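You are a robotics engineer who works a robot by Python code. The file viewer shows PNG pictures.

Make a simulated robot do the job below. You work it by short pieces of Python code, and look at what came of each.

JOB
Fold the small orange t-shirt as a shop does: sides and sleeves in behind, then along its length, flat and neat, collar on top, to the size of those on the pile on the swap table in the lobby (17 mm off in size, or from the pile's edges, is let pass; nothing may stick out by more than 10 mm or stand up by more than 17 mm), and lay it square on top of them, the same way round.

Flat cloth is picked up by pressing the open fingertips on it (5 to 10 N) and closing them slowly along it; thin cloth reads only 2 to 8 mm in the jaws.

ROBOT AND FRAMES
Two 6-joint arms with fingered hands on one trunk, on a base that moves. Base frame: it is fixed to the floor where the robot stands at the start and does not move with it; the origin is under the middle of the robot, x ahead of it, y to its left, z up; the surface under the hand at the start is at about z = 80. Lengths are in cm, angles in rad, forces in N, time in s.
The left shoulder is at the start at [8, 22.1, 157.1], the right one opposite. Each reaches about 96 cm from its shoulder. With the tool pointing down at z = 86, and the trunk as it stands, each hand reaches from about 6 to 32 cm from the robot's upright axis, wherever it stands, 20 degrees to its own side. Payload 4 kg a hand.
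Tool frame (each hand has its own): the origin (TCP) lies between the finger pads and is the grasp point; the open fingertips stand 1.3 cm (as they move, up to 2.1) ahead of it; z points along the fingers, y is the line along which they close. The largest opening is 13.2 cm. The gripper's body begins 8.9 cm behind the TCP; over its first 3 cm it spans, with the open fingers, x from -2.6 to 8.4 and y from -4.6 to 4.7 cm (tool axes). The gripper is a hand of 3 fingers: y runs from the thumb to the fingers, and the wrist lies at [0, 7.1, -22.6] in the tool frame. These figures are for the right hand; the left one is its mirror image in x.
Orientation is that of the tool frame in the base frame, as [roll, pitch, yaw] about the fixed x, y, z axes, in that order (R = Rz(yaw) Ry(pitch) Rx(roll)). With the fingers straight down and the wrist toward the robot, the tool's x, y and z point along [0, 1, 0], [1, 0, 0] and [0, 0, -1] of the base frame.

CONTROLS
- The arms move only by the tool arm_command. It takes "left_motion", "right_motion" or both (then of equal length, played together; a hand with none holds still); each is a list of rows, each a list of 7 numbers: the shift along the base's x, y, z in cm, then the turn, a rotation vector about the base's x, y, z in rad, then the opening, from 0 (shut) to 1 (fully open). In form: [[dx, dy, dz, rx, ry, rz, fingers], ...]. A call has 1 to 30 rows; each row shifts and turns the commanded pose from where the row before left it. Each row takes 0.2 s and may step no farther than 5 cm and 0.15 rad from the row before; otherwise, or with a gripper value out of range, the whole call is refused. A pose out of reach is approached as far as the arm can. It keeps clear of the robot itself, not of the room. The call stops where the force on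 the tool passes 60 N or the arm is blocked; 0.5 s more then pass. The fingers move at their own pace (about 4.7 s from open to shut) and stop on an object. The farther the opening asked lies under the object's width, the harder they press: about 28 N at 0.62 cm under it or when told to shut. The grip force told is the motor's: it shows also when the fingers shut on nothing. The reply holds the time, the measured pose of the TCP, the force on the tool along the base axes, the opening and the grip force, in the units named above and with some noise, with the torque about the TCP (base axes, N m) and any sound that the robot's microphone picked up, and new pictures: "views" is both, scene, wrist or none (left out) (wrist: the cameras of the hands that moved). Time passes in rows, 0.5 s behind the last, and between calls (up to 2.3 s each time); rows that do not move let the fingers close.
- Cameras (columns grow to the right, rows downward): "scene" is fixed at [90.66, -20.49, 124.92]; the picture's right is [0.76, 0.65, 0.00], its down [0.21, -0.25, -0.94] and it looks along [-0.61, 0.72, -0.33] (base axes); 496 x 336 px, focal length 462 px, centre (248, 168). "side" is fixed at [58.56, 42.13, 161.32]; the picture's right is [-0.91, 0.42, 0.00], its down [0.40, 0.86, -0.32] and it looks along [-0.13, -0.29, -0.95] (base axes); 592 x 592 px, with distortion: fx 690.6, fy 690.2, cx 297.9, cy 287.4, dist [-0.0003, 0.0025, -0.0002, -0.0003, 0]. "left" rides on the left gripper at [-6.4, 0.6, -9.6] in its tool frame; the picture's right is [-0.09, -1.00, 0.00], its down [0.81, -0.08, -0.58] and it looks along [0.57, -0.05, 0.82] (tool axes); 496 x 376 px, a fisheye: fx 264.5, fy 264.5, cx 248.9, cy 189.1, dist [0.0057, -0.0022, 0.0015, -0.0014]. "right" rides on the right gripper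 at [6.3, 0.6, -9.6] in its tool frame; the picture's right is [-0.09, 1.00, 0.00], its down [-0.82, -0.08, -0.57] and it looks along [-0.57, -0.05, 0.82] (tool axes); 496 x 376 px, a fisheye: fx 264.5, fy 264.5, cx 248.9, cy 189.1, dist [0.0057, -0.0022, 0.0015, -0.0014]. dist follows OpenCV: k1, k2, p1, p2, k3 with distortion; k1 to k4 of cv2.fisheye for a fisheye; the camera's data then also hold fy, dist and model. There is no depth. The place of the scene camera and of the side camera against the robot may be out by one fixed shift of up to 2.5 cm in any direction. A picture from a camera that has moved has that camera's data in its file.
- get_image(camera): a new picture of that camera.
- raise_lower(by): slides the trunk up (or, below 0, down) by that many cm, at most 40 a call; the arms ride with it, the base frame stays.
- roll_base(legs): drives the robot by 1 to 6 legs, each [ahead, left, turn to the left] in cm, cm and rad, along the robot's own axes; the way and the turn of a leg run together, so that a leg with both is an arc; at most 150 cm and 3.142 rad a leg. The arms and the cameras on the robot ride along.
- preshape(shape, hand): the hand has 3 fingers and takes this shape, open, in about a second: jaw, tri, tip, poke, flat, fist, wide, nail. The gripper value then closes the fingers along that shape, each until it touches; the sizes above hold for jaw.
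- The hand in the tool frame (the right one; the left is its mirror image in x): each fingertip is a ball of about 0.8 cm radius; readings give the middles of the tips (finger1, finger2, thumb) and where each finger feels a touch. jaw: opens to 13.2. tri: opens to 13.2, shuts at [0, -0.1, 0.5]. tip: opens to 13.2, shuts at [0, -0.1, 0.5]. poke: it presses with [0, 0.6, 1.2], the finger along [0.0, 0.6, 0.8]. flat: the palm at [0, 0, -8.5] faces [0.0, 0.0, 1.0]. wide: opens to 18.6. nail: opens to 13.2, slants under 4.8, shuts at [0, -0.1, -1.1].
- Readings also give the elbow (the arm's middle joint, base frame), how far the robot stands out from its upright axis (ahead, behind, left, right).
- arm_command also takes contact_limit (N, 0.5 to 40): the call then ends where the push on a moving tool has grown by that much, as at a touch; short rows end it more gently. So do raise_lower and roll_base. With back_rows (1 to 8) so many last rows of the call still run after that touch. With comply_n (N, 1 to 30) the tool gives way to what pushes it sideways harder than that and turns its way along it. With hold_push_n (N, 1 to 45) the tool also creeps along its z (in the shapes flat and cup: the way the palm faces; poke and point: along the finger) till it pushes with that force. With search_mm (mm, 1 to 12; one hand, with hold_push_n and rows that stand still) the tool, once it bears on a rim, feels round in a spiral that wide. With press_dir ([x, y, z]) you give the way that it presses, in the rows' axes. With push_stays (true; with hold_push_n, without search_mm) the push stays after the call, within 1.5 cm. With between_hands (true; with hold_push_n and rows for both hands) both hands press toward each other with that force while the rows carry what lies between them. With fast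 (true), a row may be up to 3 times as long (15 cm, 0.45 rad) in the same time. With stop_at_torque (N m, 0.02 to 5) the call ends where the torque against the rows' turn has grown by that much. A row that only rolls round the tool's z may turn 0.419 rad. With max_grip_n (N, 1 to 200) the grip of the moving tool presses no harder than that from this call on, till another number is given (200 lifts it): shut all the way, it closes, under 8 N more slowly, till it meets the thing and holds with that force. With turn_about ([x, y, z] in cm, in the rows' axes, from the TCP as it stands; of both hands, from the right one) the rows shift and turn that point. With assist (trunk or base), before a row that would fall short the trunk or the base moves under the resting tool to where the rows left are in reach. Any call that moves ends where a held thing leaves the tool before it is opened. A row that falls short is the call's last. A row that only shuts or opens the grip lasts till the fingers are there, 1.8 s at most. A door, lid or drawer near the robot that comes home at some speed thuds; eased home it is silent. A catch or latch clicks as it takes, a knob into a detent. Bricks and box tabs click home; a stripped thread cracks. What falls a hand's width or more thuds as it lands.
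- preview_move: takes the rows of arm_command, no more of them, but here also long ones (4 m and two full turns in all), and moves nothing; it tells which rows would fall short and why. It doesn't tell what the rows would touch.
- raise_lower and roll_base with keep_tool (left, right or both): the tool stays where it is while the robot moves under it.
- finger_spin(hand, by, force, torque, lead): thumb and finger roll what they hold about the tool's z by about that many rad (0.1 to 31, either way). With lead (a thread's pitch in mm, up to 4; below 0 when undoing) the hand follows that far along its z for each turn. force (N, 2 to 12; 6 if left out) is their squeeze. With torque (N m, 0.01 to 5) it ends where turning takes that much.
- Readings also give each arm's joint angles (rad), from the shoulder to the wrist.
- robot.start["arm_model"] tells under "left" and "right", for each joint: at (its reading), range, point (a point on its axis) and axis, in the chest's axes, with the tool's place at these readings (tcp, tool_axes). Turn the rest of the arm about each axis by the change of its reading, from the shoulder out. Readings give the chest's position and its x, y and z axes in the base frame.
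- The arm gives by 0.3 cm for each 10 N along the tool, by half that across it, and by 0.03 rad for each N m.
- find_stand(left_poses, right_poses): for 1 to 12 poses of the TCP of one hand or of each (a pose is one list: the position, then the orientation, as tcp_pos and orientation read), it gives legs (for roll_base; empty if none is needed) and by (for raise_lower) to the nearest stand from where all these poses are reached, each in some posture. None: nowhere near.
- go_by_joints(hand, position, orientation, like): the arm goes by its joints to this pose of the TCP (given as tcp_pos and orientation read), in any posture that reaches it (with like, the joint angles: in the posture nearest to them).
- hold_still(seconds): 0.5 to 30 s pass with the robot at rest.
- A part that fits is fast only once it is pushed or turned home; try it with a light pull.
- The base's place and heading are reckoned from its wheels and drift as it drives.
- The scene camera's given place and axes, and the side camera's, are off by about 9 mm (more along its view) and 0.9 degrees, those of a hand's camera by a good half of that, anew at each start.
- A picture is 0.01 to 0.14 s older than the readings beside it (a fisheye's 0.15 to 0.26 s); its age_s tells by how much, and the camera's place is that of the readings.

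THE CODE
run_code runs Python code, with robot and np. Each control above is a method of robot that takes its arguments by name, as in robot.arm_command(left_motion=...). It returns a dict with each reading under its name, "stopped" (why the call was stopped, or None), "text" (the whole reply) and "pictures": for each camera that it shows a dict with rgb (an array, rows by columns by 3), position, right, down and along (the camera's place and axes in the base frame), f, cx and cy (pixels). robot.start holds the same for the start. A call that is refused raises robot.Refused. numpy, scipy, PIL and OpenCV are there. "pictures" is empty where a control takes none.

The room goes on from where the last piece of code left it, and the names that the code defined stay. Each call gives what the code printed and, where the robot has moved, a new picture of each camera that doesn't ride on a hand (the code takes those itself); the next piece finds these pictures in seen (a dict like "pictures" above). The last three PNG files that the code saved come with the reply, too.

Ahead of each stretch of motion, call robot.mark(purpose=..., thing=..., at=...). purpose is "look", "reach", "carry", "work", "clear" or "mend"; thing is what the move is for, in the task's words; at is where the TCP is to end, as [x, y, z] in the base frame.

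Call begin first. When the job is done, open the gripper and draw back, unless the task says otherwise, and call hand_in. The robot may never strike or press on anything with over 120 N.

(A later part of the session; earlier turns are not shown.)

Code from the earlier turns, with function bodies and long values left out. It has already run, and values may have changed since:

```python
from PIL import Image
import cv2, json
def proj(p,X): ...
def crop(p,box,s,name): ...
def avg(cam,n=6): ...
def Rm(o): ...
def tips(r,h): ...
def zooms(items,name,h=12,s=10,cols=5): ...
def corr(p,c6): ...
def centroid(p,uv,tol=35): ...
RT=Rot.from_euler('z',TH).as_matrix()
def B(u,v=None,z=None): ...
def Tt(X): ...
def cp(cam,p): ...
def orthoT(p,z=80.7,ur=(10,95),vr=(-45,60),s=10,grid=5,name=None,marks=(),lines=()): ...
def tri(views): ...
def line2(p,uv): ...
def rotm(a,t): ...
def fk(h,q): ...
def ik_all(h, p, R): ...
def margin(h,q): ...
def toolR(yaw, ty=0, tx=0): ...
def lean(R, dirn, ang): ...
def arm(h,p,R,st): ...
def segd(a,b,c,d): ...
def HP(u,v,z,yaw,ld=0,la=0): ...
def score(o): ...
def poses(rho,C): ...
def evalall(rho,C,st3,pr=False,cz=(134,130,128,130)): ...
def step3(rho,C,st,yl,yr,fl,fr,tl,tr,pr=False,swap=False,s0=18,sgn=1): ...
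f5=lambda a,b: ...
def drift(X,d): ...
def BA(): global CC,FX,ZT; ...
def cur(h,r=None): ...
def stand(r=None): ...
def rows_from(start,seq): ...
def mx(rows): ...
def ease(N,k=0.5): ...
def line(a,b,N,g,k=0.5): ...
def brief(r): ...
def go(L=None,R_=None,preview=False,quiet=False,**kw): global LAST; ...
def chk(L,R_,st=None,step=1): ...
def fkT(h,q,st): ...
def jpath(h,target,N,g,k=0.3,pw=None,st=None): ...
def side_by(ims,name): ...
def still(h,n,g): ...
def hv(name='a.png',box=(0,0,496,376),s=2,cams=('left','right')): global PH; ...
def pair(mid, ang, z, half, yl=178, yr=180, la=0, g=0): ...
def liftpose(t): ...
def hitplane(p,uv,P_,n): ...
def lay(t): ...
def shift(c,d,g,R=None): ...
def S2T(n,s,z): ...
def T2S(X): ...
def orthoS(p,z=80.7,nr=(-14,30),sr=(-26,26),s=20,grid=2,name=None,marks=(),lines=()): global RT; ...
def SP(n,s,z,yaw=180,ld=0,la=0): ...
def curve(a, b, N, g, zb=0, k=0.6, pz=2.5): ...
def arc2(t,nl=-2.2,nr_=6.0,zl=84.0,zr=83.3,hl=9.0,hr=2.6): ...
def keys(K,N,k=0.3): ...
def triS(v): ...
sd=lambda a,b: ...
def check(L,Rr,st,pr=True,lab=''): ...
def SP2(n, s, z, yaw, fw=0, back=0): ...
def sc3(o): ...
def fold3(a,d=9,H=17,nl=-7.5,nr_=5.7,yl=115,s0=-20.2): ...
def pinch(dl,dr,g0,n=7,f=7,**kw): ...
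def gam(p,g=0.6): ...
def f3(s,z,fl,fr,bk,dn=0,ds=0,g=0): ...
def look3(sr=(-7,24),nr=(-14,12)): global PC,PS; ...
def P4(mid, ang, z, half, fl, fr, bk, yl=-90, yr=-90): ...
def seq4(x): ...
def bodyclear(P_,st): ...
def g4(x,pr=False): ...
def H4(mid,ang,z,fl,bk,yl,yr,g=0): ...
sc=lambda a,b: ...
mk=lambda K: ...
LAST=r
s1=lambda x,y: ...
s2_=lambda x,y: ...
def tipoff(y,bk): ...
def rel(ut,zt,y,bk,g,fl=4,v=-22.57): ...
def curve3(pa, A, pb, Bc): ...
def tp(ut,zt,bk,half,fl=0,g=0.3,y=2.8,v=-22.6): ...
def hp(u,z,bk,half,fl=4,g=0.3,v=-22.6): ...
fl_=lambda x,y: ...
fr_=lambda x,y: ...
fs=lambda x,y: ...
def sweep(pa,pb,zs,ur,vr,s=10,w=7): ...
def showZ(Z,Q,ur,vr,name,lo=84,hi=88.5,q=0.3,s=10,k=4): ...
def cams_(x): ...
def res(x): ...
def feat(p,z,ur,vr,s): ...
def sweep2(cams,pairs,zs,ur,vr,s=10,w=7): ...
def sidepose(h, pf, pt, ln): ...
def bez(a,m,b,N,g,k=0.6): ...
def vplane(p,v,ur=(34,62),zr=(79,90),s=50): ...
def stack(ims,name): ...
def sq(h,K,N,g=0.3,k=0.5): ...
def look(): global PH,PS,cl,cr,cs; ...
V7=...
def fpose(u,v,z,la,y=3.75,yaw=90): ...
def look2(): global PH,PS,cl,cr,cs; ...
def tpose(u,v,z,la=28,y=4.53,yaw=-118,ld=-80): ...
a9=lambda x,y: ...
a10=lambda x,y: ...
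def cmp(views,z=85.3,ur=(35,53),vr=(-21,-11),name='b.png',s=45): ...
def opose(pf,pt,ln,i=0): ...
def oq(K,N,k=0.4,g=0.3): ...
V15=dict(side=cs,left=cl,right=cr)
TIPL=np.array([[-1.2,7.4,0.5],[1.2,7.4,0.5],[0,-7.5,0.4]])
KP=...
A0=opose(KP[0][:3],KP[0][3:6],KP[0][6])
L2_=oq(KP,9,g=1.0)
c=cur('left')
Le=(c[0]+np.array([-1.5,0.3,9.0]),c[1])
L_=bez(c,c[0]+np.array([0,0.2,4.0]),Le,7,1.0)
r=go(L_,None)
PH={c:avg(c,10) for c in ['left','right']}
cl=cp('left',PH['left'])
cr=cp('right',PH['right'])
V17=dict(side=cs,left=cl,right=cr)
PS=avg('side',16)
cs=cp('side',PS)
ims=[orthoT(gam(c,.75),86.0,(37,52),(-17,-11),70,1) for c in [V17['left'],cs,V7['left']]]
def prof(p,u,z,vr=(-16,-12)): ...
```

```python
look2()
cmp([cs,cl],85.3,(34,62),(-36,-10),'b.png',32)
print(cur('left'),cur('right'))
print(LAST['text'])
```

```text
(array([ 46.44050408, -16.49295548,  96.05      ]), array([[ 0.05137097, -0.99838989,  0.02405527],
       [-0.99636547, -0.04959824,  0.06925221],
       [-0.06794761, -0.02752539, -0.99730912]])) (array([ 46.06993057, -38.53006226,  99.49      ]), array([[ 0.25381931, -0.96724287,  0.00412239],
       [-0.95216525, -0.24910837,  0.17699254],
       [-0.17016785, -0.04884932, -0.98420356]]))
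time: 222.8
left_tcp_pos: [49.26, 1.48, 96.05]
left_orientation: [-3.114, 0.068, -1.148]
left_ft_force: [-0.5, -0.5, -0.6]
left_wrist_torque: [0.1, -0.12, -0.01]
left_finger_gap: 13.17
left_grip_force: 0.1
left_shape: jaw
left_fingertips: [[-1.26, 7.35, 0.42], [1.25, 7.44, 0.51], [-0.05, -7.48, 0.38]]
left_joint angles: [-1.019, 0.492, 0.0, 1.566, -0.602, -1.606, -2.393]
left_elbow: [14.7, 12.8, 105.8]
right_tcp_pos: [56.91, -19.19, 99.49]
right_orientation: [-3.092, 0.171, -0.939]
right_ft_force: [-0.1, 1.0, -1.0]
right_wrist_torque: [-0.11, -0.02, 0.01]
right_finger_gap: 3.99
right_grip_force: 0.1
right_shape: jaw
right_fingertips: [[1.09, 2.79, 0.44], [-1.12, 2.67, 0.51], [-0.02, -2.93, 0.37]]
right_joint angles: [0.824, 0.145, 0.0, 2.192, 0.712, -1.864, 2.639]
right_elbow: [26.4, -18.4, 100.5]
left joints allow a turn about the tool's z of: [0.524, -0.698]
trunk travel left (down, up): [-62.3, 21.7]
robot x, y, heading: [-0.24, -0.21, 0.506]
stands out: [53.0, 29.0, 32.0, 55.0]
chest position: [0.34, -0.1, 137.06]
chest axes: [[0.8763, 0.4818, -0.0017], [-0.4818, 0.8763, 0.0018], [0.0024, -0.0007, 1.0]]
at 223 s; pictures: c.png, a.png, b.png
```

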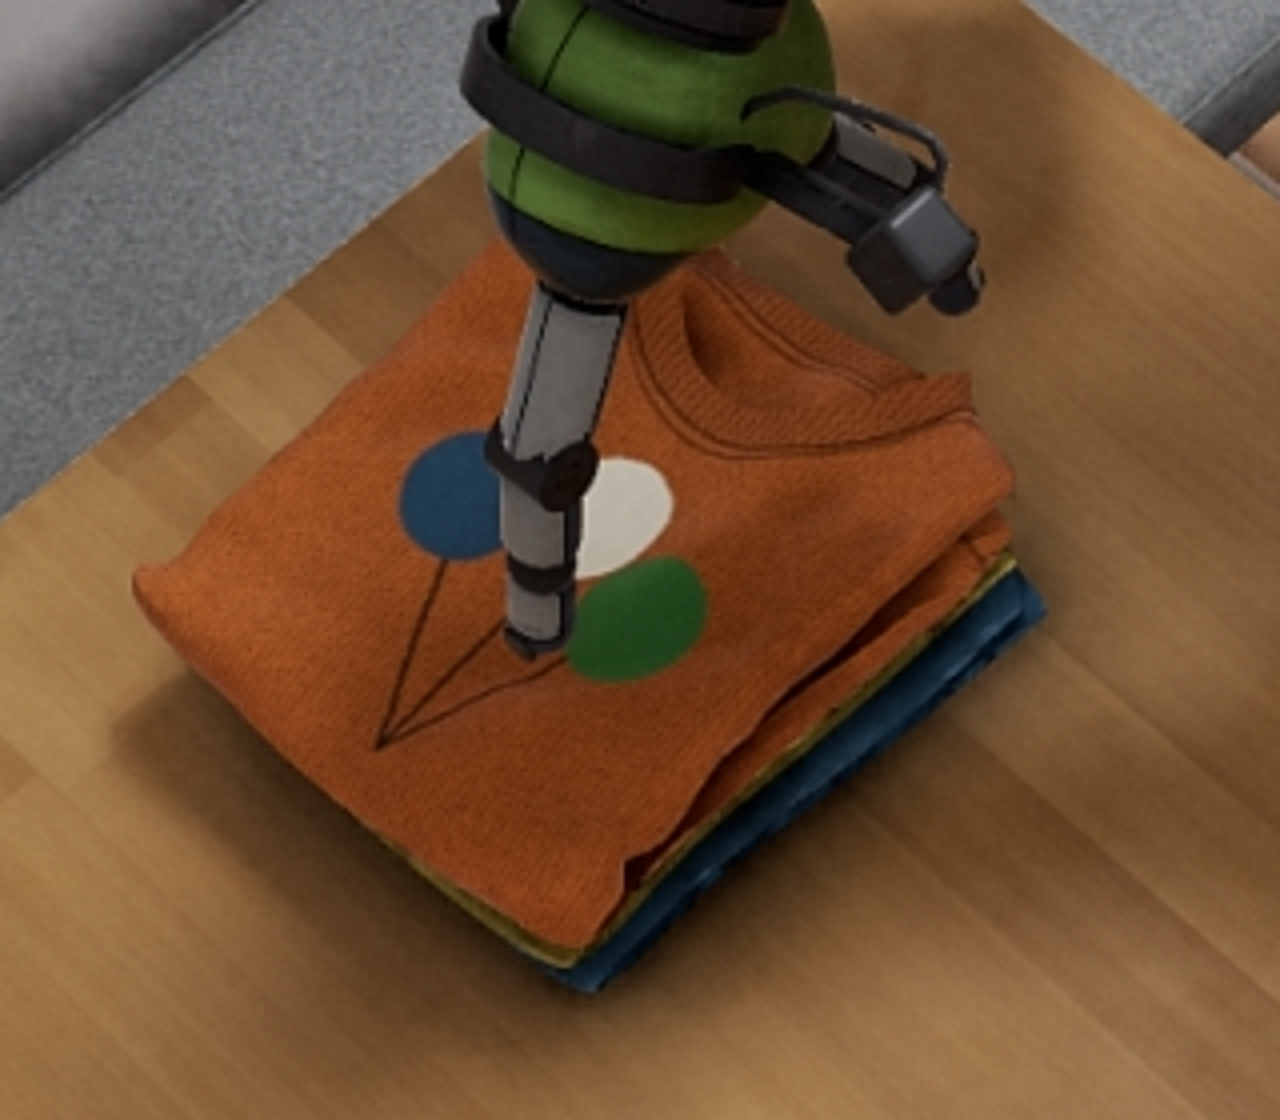

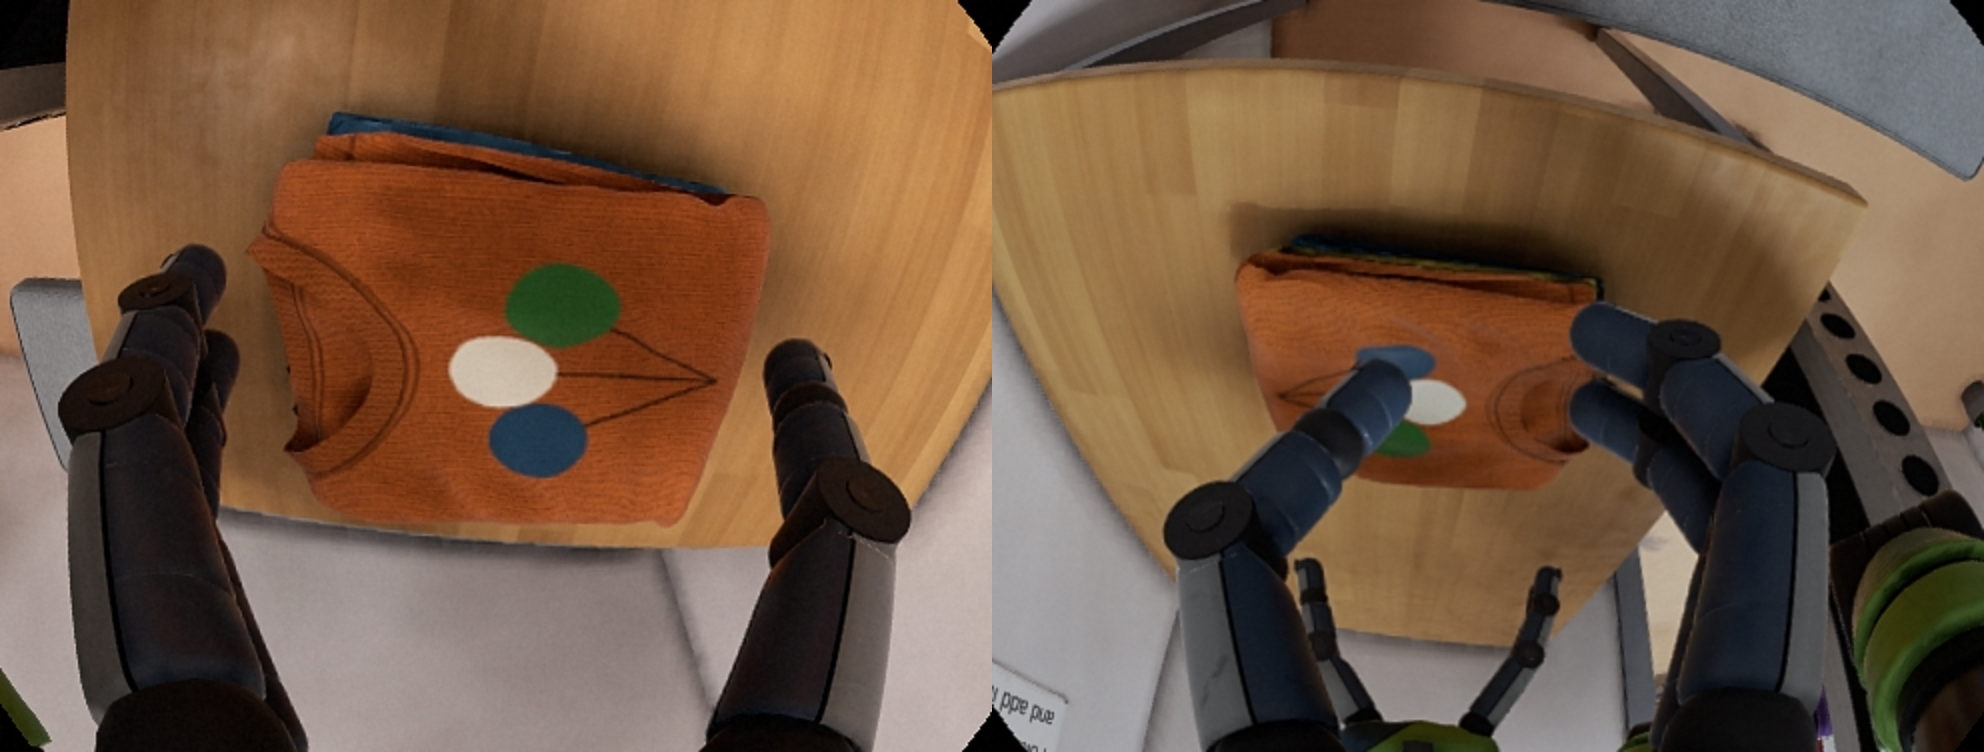

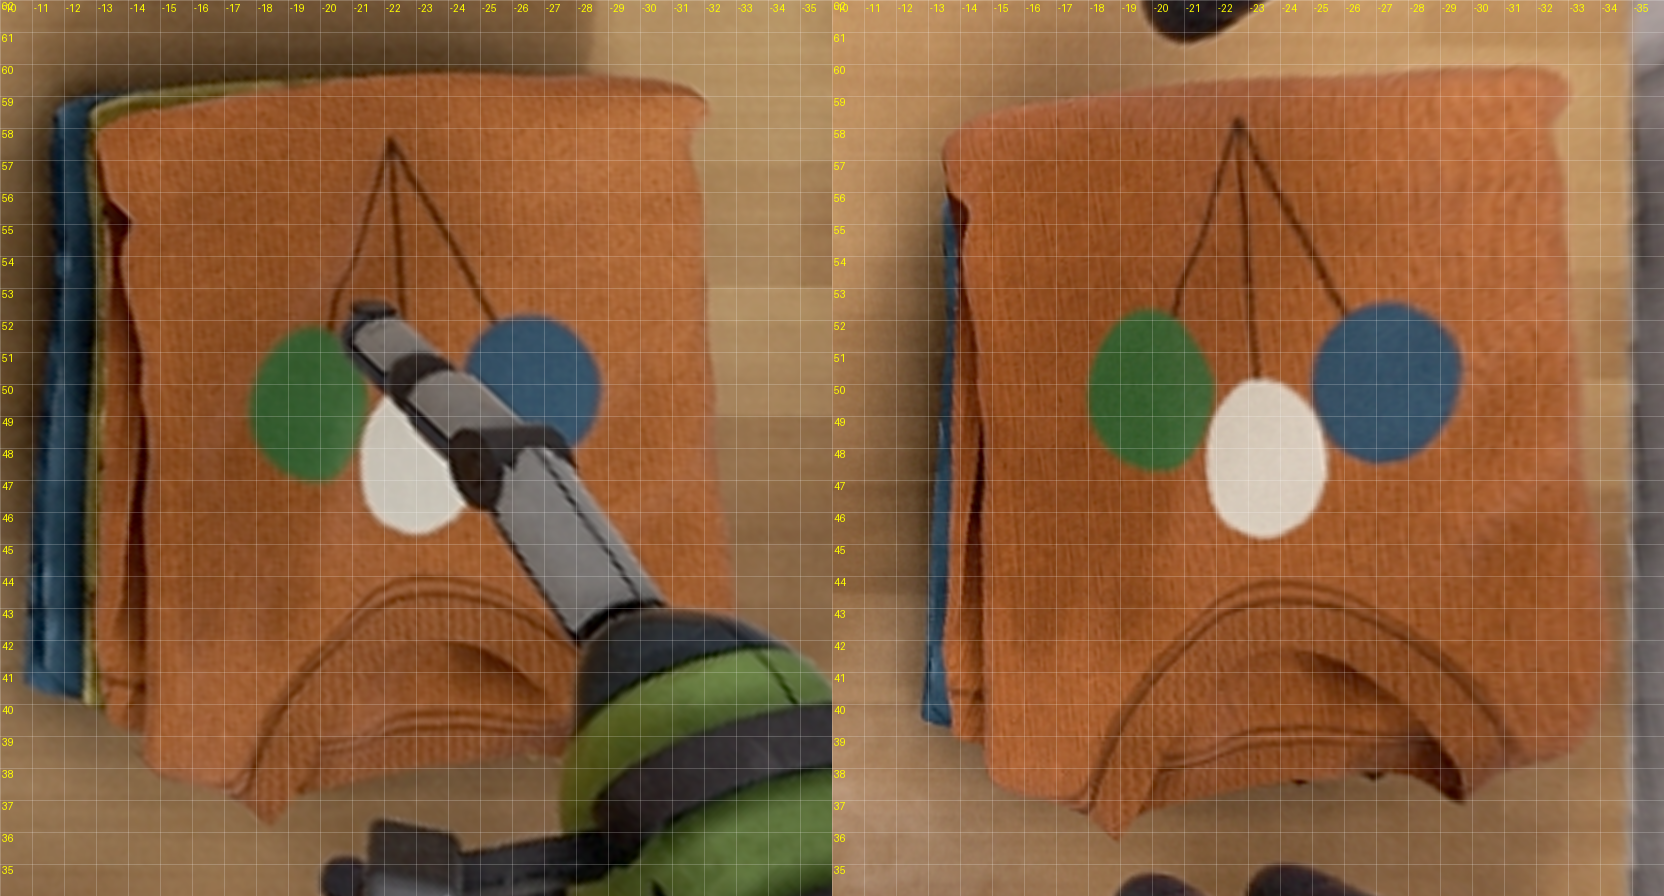

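```python
V18=dict(side=cs,left=cl,right=cr)
st=stand()
Kp=[(41.8,-11.6,84.7,56.5,-9.8,84.9,16),(41.8,-12.4,84.75,56.5,-10.5,85.0,16),(41.8,-13.05,85.15,56.5,-11.1,85.4,16),(41.8,-13.7,85.35,56.5,-11.6,85.6,16)]
P0=sidepose('left',Kp[0][:3],Kp[0][3:6],16)
a=cur('left')
mid=np.array([P0[0][0],P0[0][1]+1.2,91.0])
Lap=bez(a,mid,P0,9,1.0)
Lpush=sq('left',Kp,7,1.0)
Lall=Lap+Lpush
for p,R,g in Lall:
    t=p+TIPL@R.T
    print(p.round(1),t.round(1).tolist())
Rr=cur('right')
chk(Lall,[Rr+(0.3,)]*len(Lall),st)
go(Lall,None,preview=True)
```

```text
[ 46.8 -15.6  95.4] [[39.3, -14.7, 94.8], [39.5, -17.1, 94.7], [54.3, -15.2, 95.2]]
[ 47.2 -14.3  94.4] [[39.8, -13.4, 93.7], [39.9, -15.8, 93.7], [54.7, -13.9, 94.2]]
[ 47.7 -12.8  93.1] [[40.3, -12.0, 92.4], [40.4, -14.4, 92.4], [55.2, -12.5, 92.9]]
[ 48.2 -11.6  91.6] [[40.8, -10.7, 90.8], [40.9, -13.1, 91.0], [55.7, -11.2, 91.4]]
[ 48.6 -10.6  90. ] [[41.2, -9.8, 89.1], [41.3, -12.2, 89.4], [56.1, -10.3, 89.8]]
[ 48.9 -10.   88.4] [[41.5, -9.3, 87.4], [41.6, -11.6, 87.9], [56.4, -9.8, 88.2]]
[49.1 -9.8 86.9] [[41.6, -9.1, 86.0], [41.7, -11.4, 86.5], [56.6, -9.6, 86.8]]
[49.1 -9.9 85.8] [[41.7, -9.2, 84.8], [41.8, -11.5, 85.4], [56.6, -9.7, 85.6]]
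[ 49.1 -10.   85.1] [[41.7, -9.3, 84.0], [41.8, -11.6, 84.7], [56.6, -9.8, 84.9]]
[ 49.1 -10.2  85.1] [[41.7, -9.5, 84.1], [41.8, -11.8, 84.7], [56.6, -10.0, 84.9]]
[ 49.1 -10.5  85.1] [[41.7, -9.9, 84.1], [41.8, -12.2, 84.7], [56.6, -10.3, 85.0]]
[ 49.1 -10.9  85.2] [[41.7, -10.2, 84.2], [41.8, -12.6, 84.8], [56.6, -10.6, 85.1]]
[ 49.1 -11.2  85.5] [[41.7, -10.6, 84.4], [41.8, -12.9, 85.1], [56.6, -11.0, 85.3]]
[ 49.1 -11.5  85.6] [[41.7, -10.9, 84.6], [41.8, -13.2, 85.2], [56.6, -11.2, 85.5]]
[ 49.1 -11.8  85.7] [[41.7, -11.2, 84.7], [41.8, -13.5, 85.3], [56.6, -11.5, 85.6]]
[ 49.1 -11.9  85.7] [[41.7, -11.4, 84.7], [41.8, -13.7, 85.3], [56.6, -11.6, 85.6]]
marg [0.43 0.15] ext [-16.3 -32.2] arms/wall/tab [11.6 21.4 12.7]
{'left_motion': (np.float64(2.06), np.float64(0.051))}
every row is in reach
left fingertips at the last pose, as now bent (base frame): [[43.0, 4.5, 84.8], [44.0, 2.4, 85.4], [57.0, 9.7, 85.7]]
at 223 s; pictures: scene, side
```

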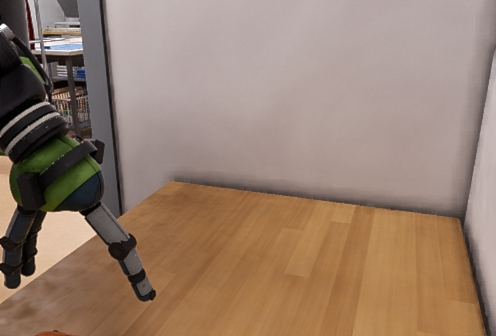

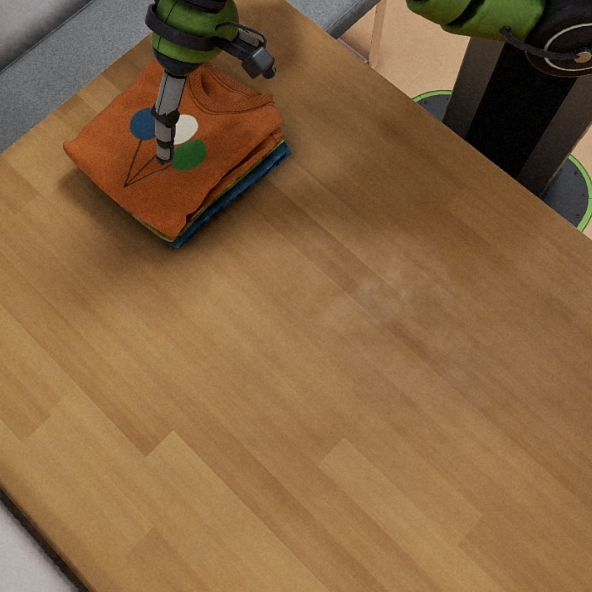

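```python
robot.mark(purpose='work',thing='small orange t-shirt (square its left side on the pile)',at=[float(x) for x in B(Lall[-1][0])])
r=go(Lall,None)
look2()
t=Tt(tips(r,'left')); print(t.round(2))
cmp([V18['side'],cs,cl],85.3,(35,53),(-21,-9),'b.png',45)
```

```text
t=226.7 stopped=None
 left: [ 49.11 -11.96  85.81] yaw -176 z [ 0.05 -0.27 -0.96] F [-1.5 -0.6 -1.3] gap 13.17 grip 0.0 tips [[-1.26, 7.35, 0.42], [1.25, 7.44, 0.51], [-0.05, -7.48, 0.38]]
 right: [ 46.06 -38.53  99.49] yaw -166 z [ 0.    0.18 -0.98] F [ 0.4  1.  -0.8] gap 3.99 grip 0.0 tips [[1.09, 2.79, 0.44], [-1.12, 2.67, 0.51], [-0.02, -2.93, 0.37]]
 chest z 137.07
 left joints allow a turn about the tool's z of: [0.524, -1.396]
[[ 41.73 -11.34  84.83]
 [ 41.78 -13.79  85.43]
 [ 56.58 -11.53  85.67]]
at 227 s; pictures: scene, side, c.png, a.png, b.png
```

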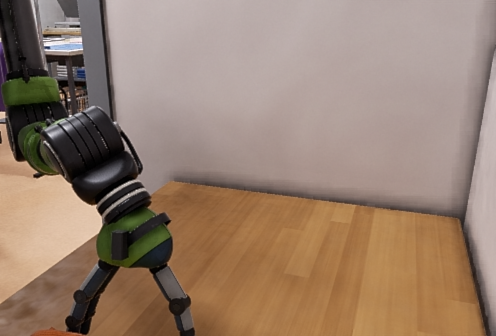

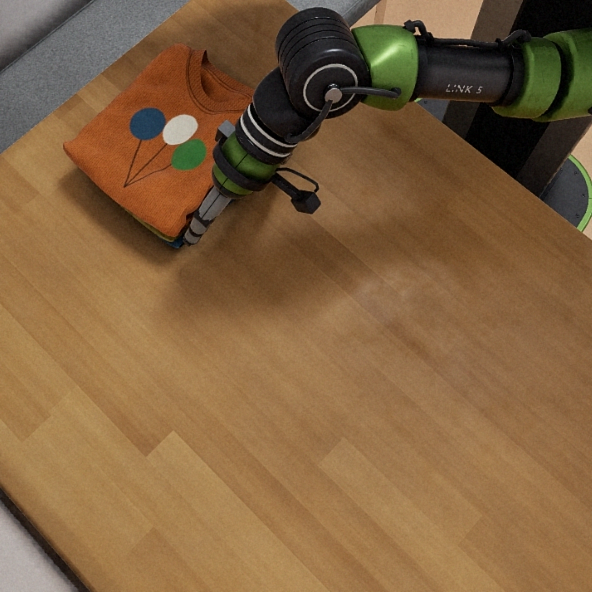

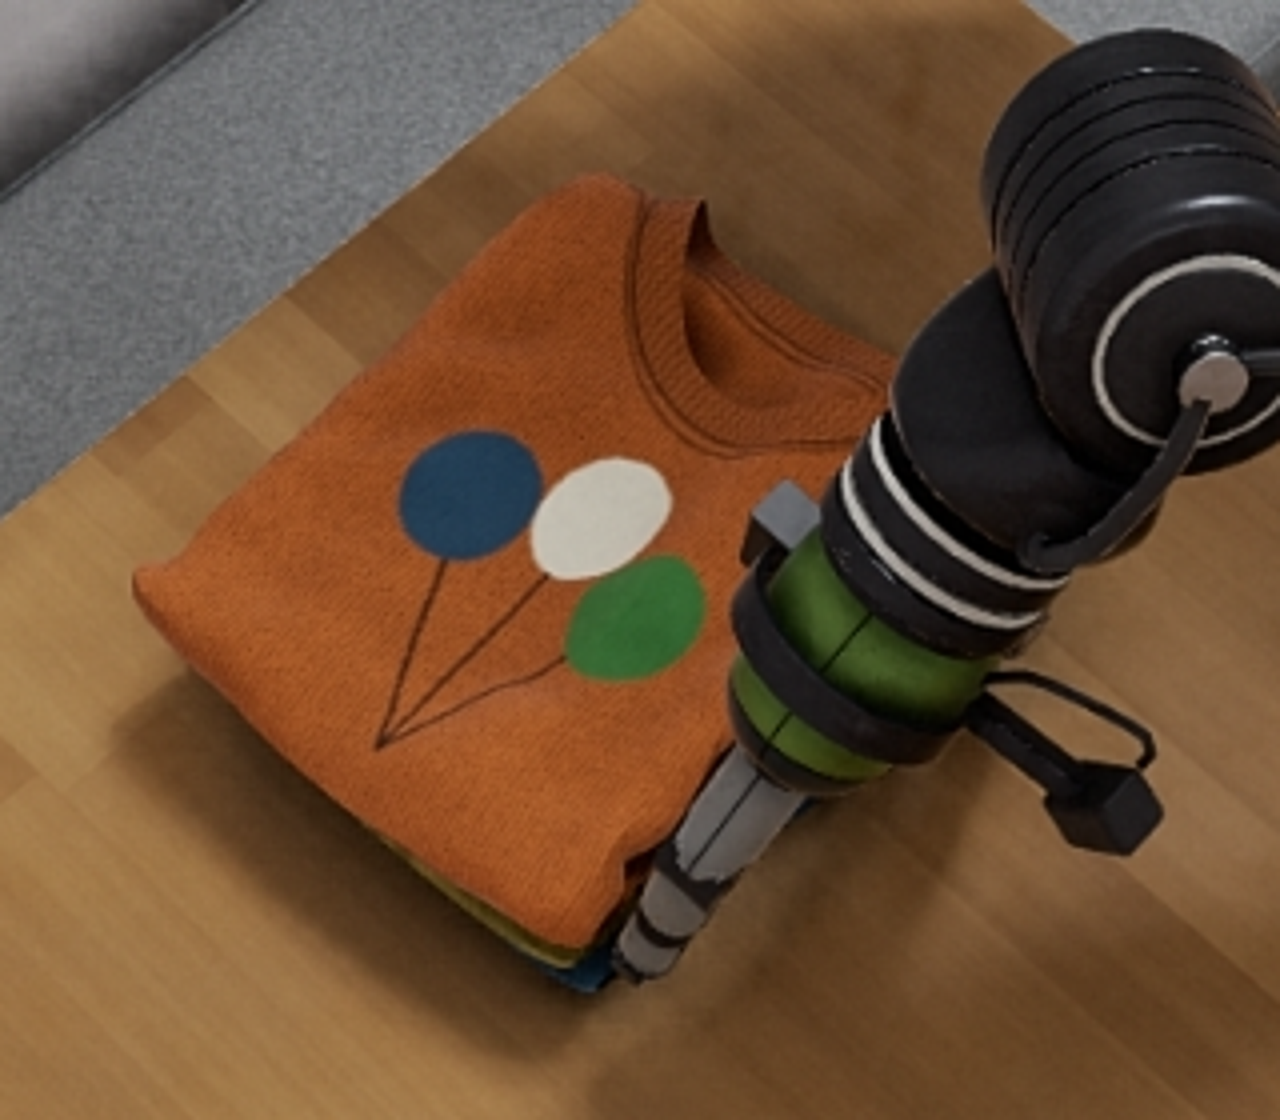

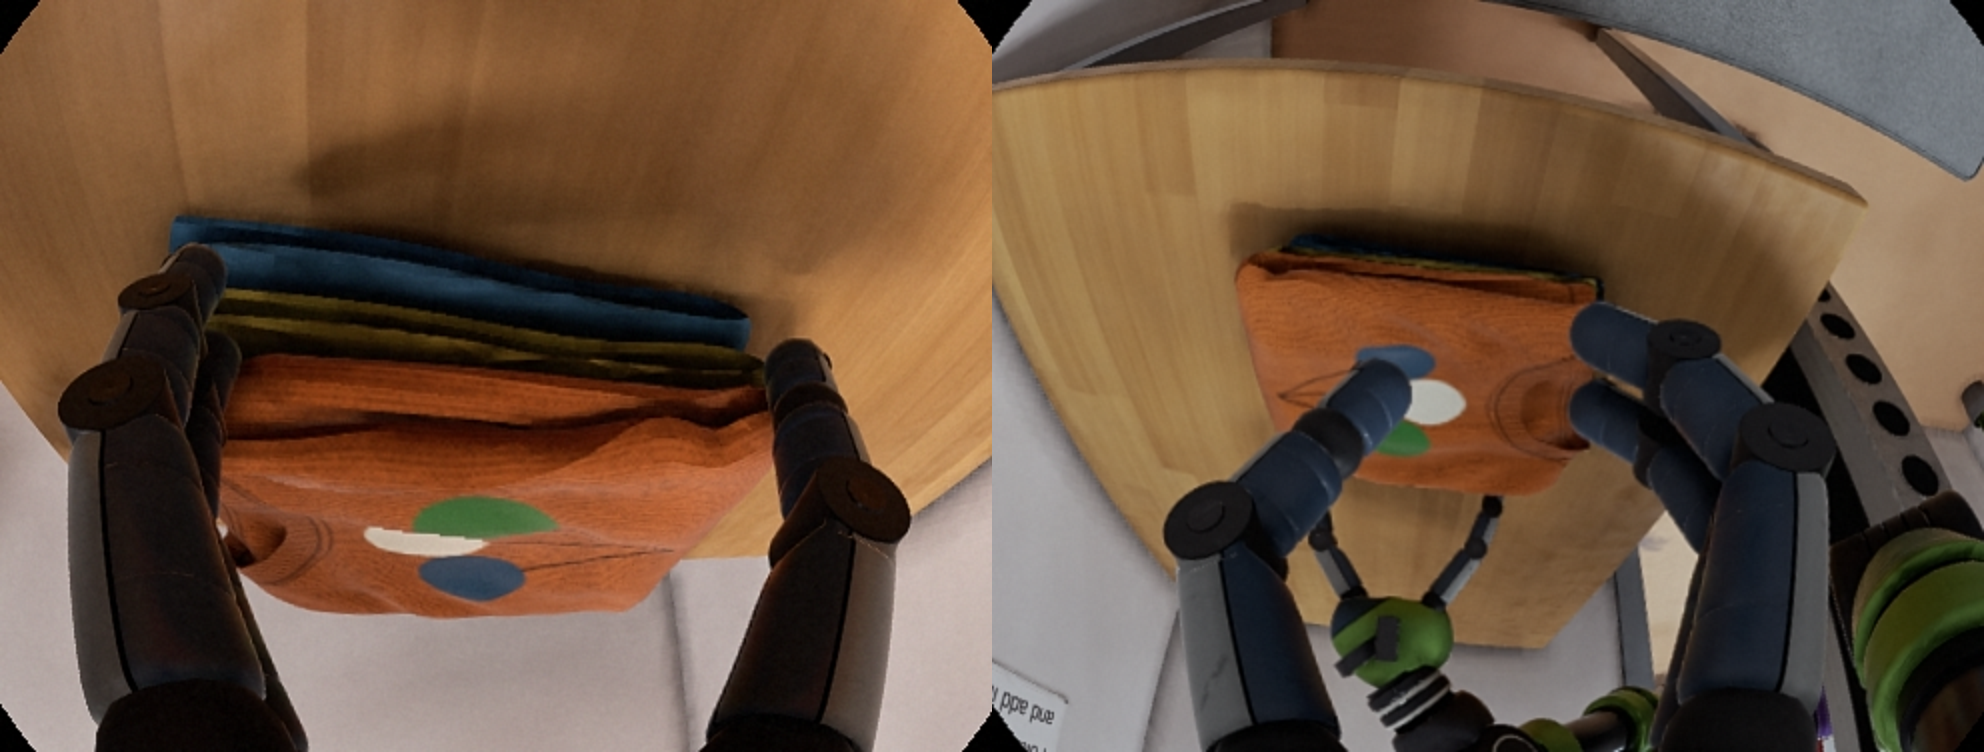

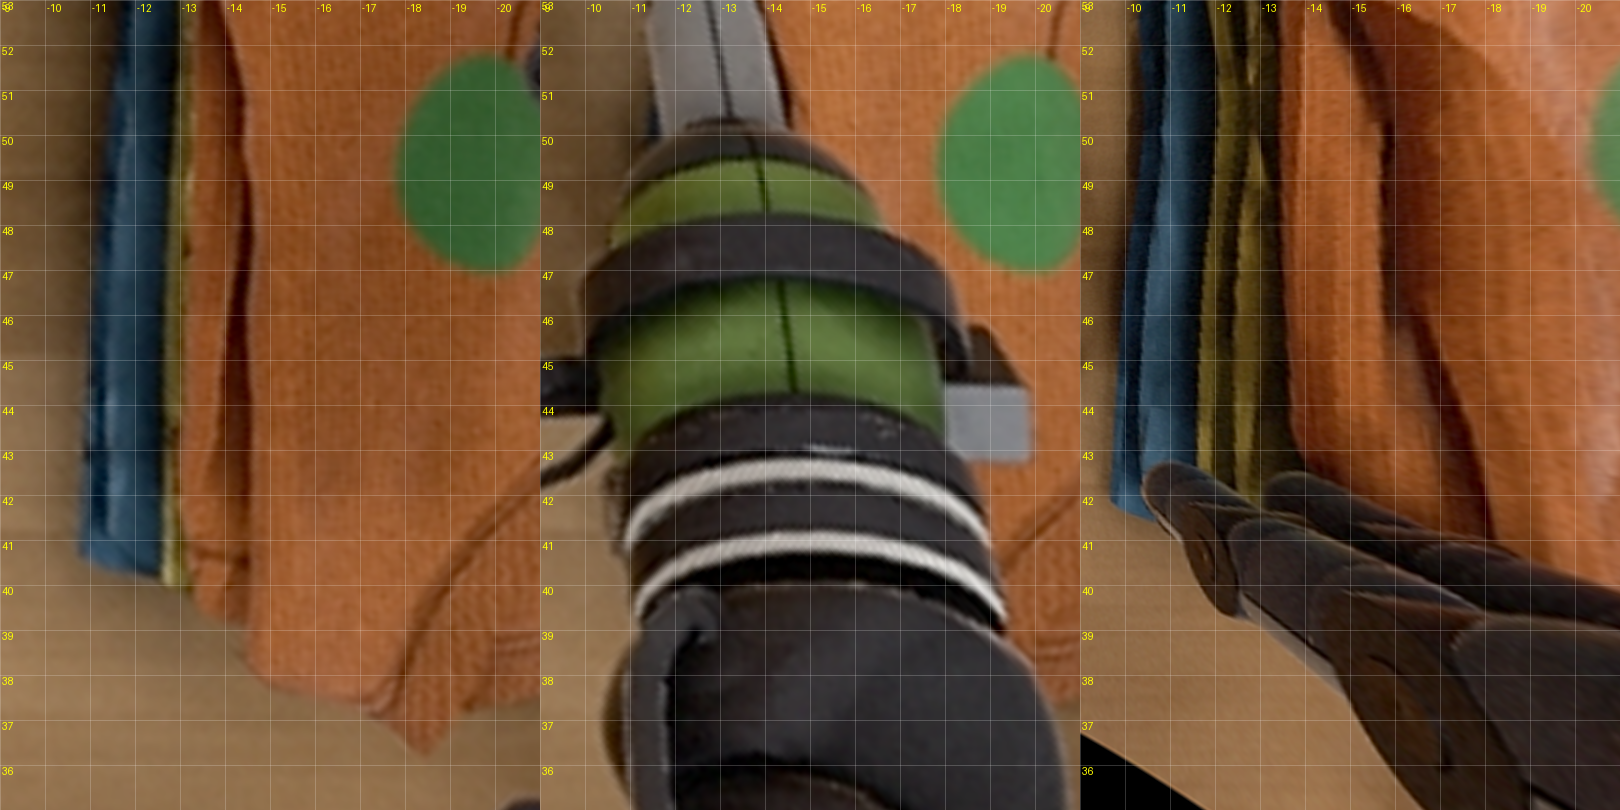

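```python
Vpush=dict(side=cs,left=cl,right=cr)
a=cur('left')
Pout=sidepose('left',(41.8,-12.2,85.6),(56.5,-10.3,85.9),16)
Pend=HP(46.2,-15.6,98.0,-177,-90,2)
L1=[(a[0]+(Pout[0]-a[0])*t,a[1],1.0) for t in (0.15,0.45,0.85)]
L2=bez((L1[-1][0],a[1]),np.array([48.8,-8.2,90.5]),Pend,9,1.0)
Lall=L1+L2
for p,R,g in Lall: print(p.round(1),(p+TIPL@R.T).round(1).tolist())
chk(Lall,[cur('right')+(0.3,)]*len(Lall),st)
pr=go(Lall,None,preview=True)
if 'every row is in reach' in pr['text']:
    robot.mark(purpose='clear',thing='small orange t-shirt',at=[float(x) for x in B(Pend[0])])
    r=go(Lall,None)
    look2()
    cmp([V18['side'],cs,V18['left'],cl],85.3,(35,53),(-20,-10),'b.png',45)
```

```text
[ 49.1 -11.7  85.8] [[41.7, -11.2, 84.8], [41.8, -13.5, 85.5], [56.6, -11.4, 85.7]]
[ 49.1 -11.3  85.9] [[41.7, -10.8, 84.9], [41.8, -13.1, 85.5], [56.6, -10.9, 85.8]]
[ 49.1 -10.8  86. ] [[41.7, -10.2, 84.9], [41.8, -12.5, 85.6], [56.6, -10.4, 85.8]]
[ 49.1 -10.5  86.6] [[41.6, -9.9, 85.6], [41.8, -12.2, 86.2], [56.6, -10.1, 86.4]]
[ 49.  -10.2  87.5] [[41.5, -9.6, 86.5], [41.7, -11.9, 87.1], [56.5, -9.8, 87.3]]
[ 48.8 -10.1  88.8] [[41.3, -9.5, 87.9], [41.5, -11.8, 88.4], [56.3, -9.7, 88.6]]
[ 48.4 -10.4  90.4] [[41.0, -9.7, 89.5], [41.1, -12.1, 90.0], [55.9, -10.0, 90.1]]
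[ 48.  -11.1  92.2] [[40.6, -10.4, 91.4], [40.7, -12.8, 91.7], [55.5, -10.7, 91.9]]
[ 47.5 -12.2  94. ] [[40.0, -11.5, 93.3], [40.2, -13.9, 93.6], [55.0, -11.8, 93.7]]
[ 47.  -13.5  95.7] [[39.5, -12.7, 95.1], [39.6, -15.1, 95.3], [54.5, -13.1, 95.3]]
[ 46.5 -14.7  97.1] [[39.1, -13.9, 96.5], [39.2, -16.3, 96.6], [54.0, -14.3, 96.7]]
[ 46.2 -15.6  98. ] [[38.7, -14.8, 97.5], [38.9, -17.2, 97.6], [53.7, -15.2, 97.6]]
marg [0.38 0.15] ext [-17.2 -32.2] arms/wall/tab [12.7 21.4 13.4]
{'left_motion': (np.float64(2.2), np.float64(0.036))}
every row is in reach
left fingertips at the last pose, as now bent (base frame): [[41.5, 0.3, 97.5], [42.5, -1.9, 97.5], [55.6, 5.3, 97.6]]
t=229.6 stopped=None
 left: [ 46.19 -15.57  98.02] yaw -177 z [ 0.   -0.04 -1.  ] F [-0.6 -0.3 -0.8] gap 13.17 grip 0.1 tips [[-1.26, 7.35, 0.42], [1.25, 7.44, 0.51], [-0.05, -7.48, 0.38]]
 right: [ 46.06 -38.53  99.49] yaw -166 z [ 0.    0.18 -0.98] F [ 0.3  1.  -1. ] gap 3.99 grip 0.1 tips [[1.09, 2.79, 0.44], [-1.12, 2.67, 0.51], [-0.02, -2.93, 0.37]]
 chest z 137.06
 left joints allow a turn about the tool's z of: [0.524, -0.698]
at 230 s; pictures: scene, side, c.png, a.png, b.png
```

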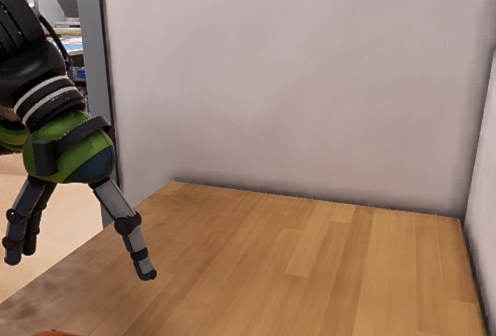

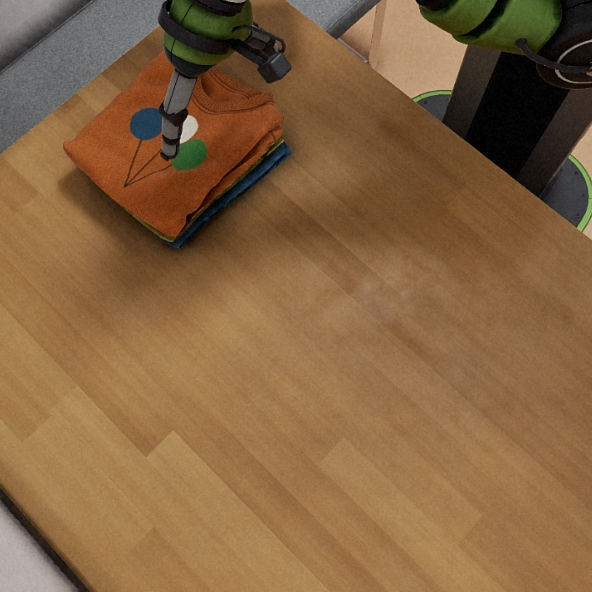

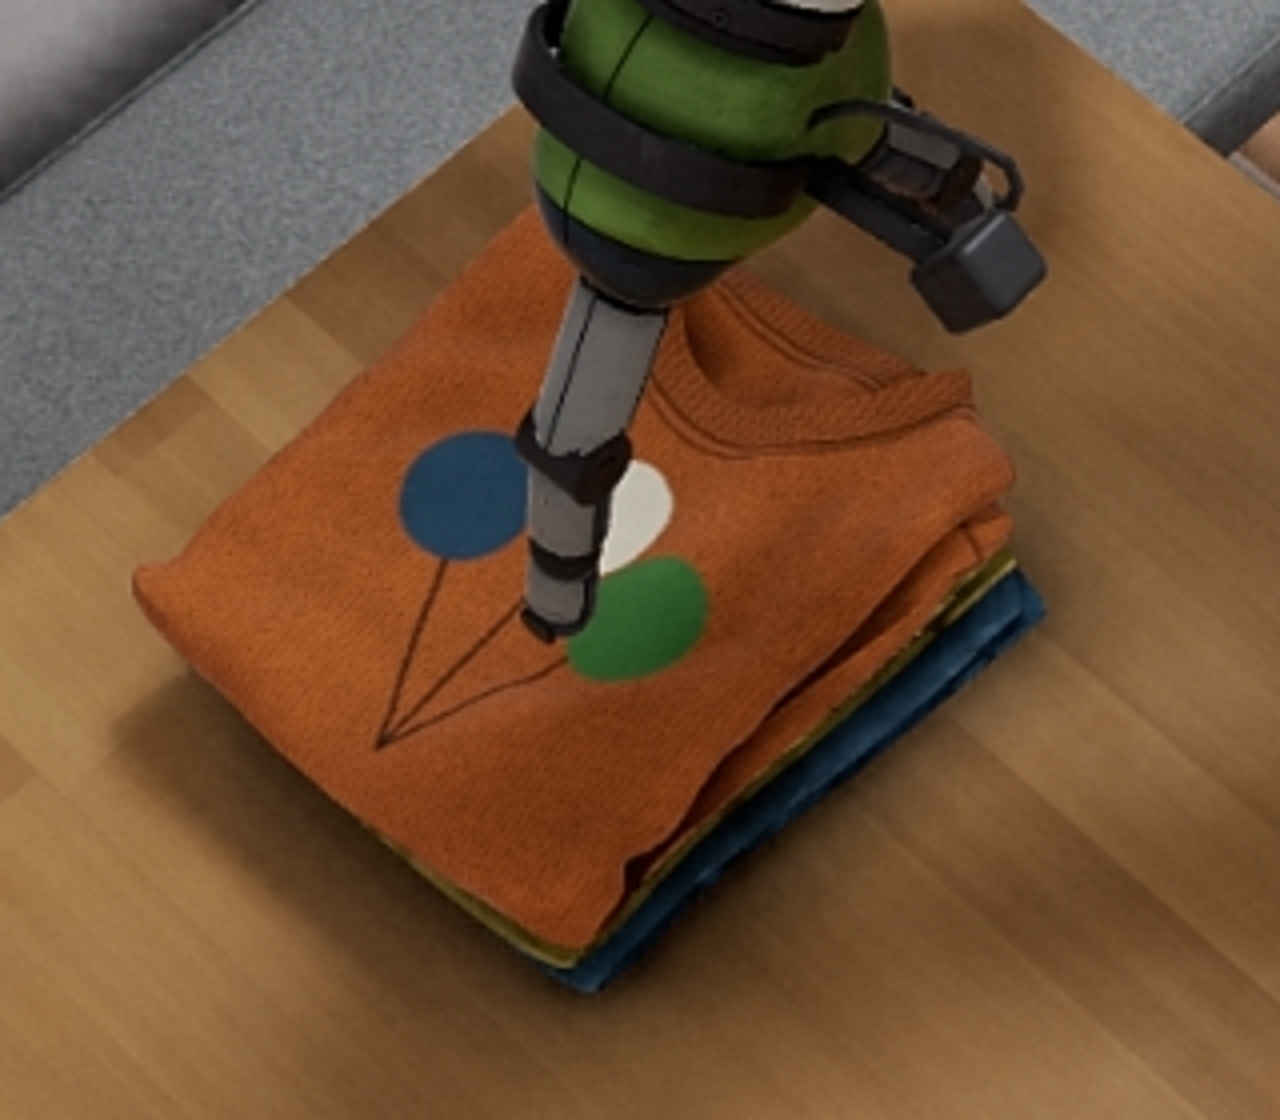

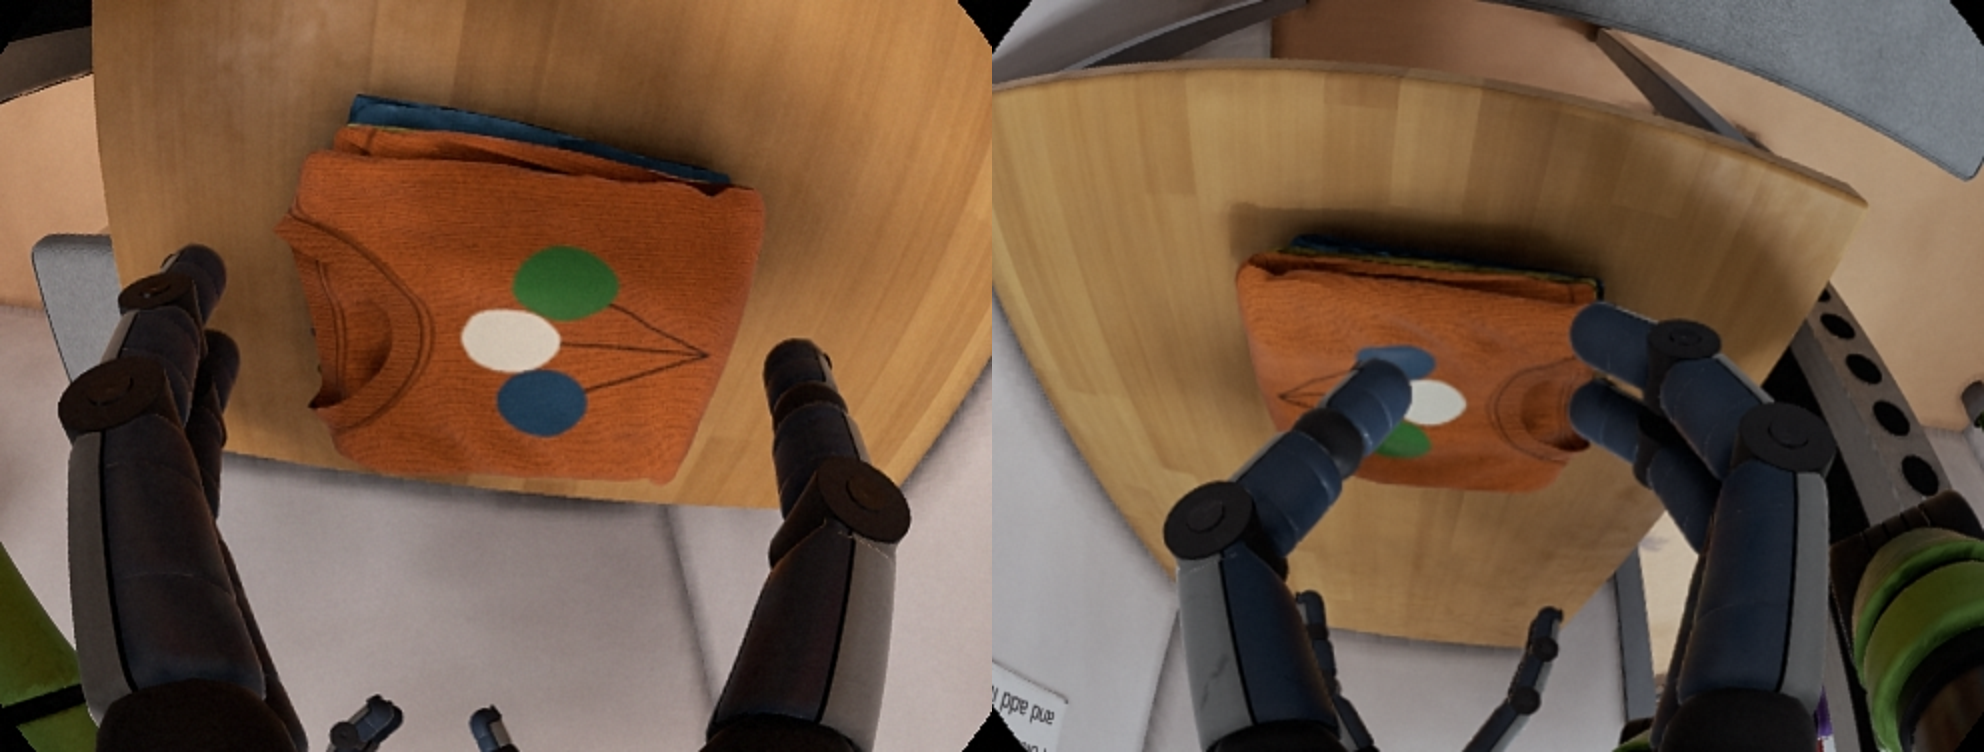

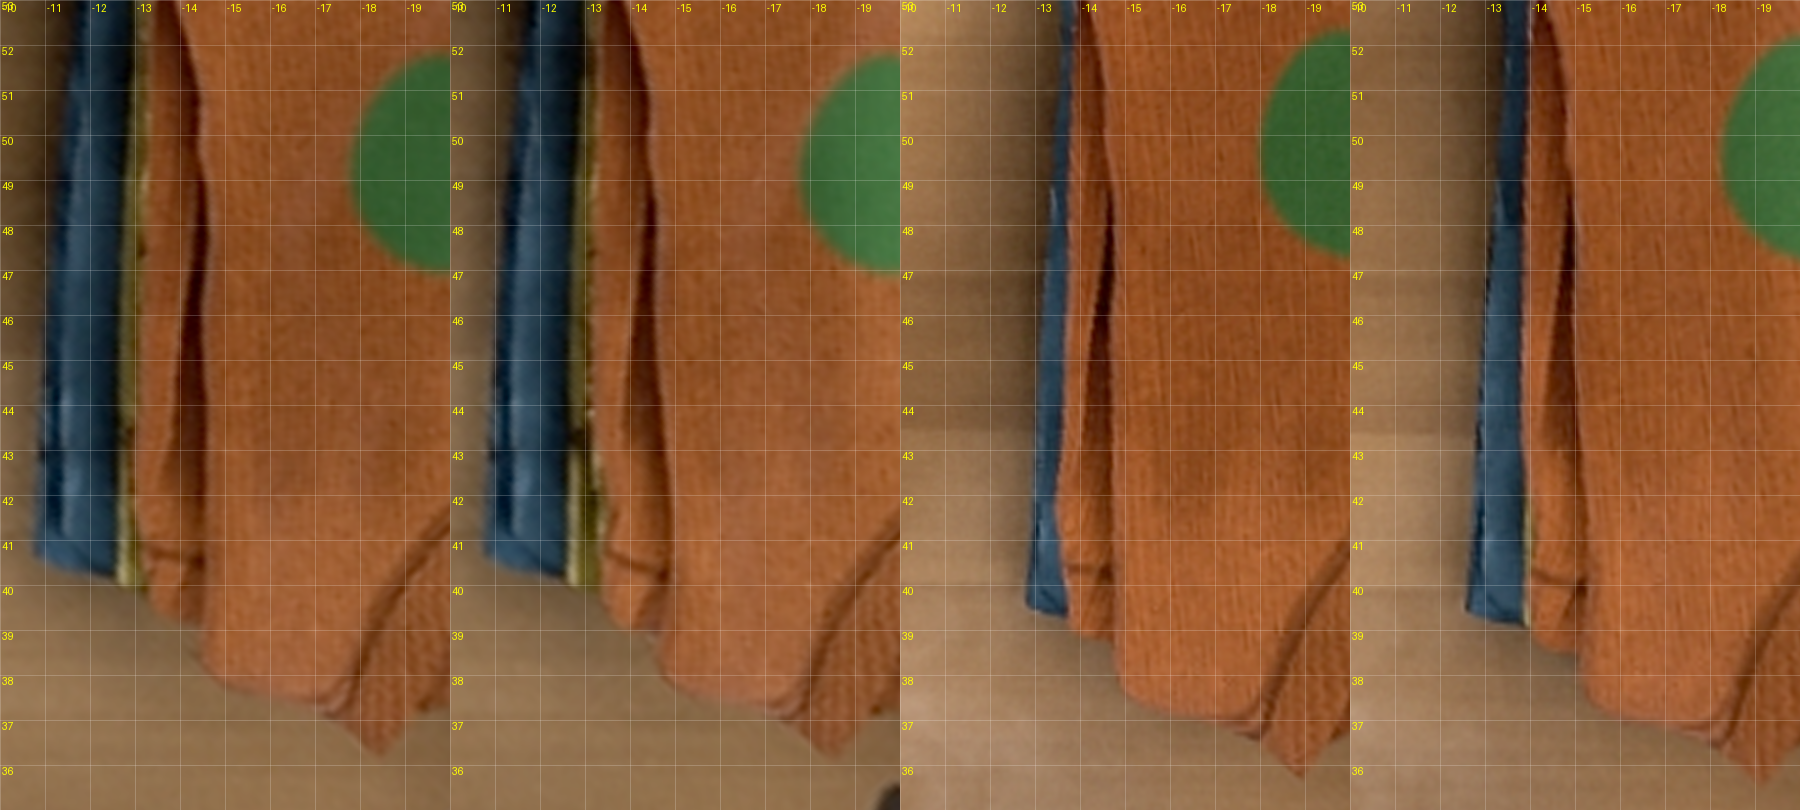

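```python
V19=dict(side=cs,left=cl,right=cr)
for n,V in (('18',V18),('push',Vpush),('19',V19)):
    print(n,{k:Tt(p['position']).round(1).tolist() for k,p in V.items()})
def vz(obs,z0=85.3):
    # obs: list of (camera, v at plane z0)
    A=[];b=[]
    for p,v in obs:
        c=Tt(p['position']); k=(v-c[1])/(z0-c[2]); A.append([1,-k]); b.append(v-k*z0)
    return np.linalg.lstsq(np.array(A),np.array(b),rcond=None)[0].round(2)
print('top before',vz([(V18['side'],-14.55),(V18['left'],-14.7)]))
print('top now',vz([(cs,-14.85),(cl,-15.25)]))
print('low before',vz([(V18['side'],-13.0),(V18['left'],-13.45)]))
print('low now',vz([(cs,-13.4),(cl,-13.9)]))
print('green before',vz([(V18['side'],-17.72),(V18['left'],-18.0)]),'now',vz([(cs,-17.72),(cl,-18.25)]))
def stack(ims,name):
    W=Image.new('RGB',(max(i.width for i in ims),sum(i.height for i in ims))); y=0
    for i in ims: W.paste(i,(0,y)); y+=i.height
    W.save(name)
# right camera: silhouette of the left (far) side, before / pushed / now
stack([vplane(V['right'],-16.0,(34,62),(83,90),50) for V in (V18,Vpush,V19)],'a.png')
cmp([V18['left'],cl],86.6,(35,60),(-22,-10),'b.png',45)
side_by([crop(V['side'],(190,70,310,200),7,'tmp.jpg') for V in (V18,V19)],'c.png')
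```

```text
18 {'side': [69.8, 19.6, 159.4], 'left': [45.1, -11.4, 106.1], 'right': [47.3, -47.7, 108.2]}
push {'side': [69.8, 19.6, 159.4], 'left': [47.5, -3.8, 93.5], 'right': [47.3, -47.7, 108.2]}
19 {'side': [69.8, 19.6, 159.4], 'left': [45.0, -9.5, 107.5], 'right': [47.3, -47.6, 108.2]}
top before [-14.78  84.8 ]
top now [-15.76  83.34]
low before [-13.58  83.98]
low now [-14.31  83.26]
green before [-18.48  83.8 ] now [-20.2   80.37]
at 230 s; pictures: a.png, b.png, c.png
```

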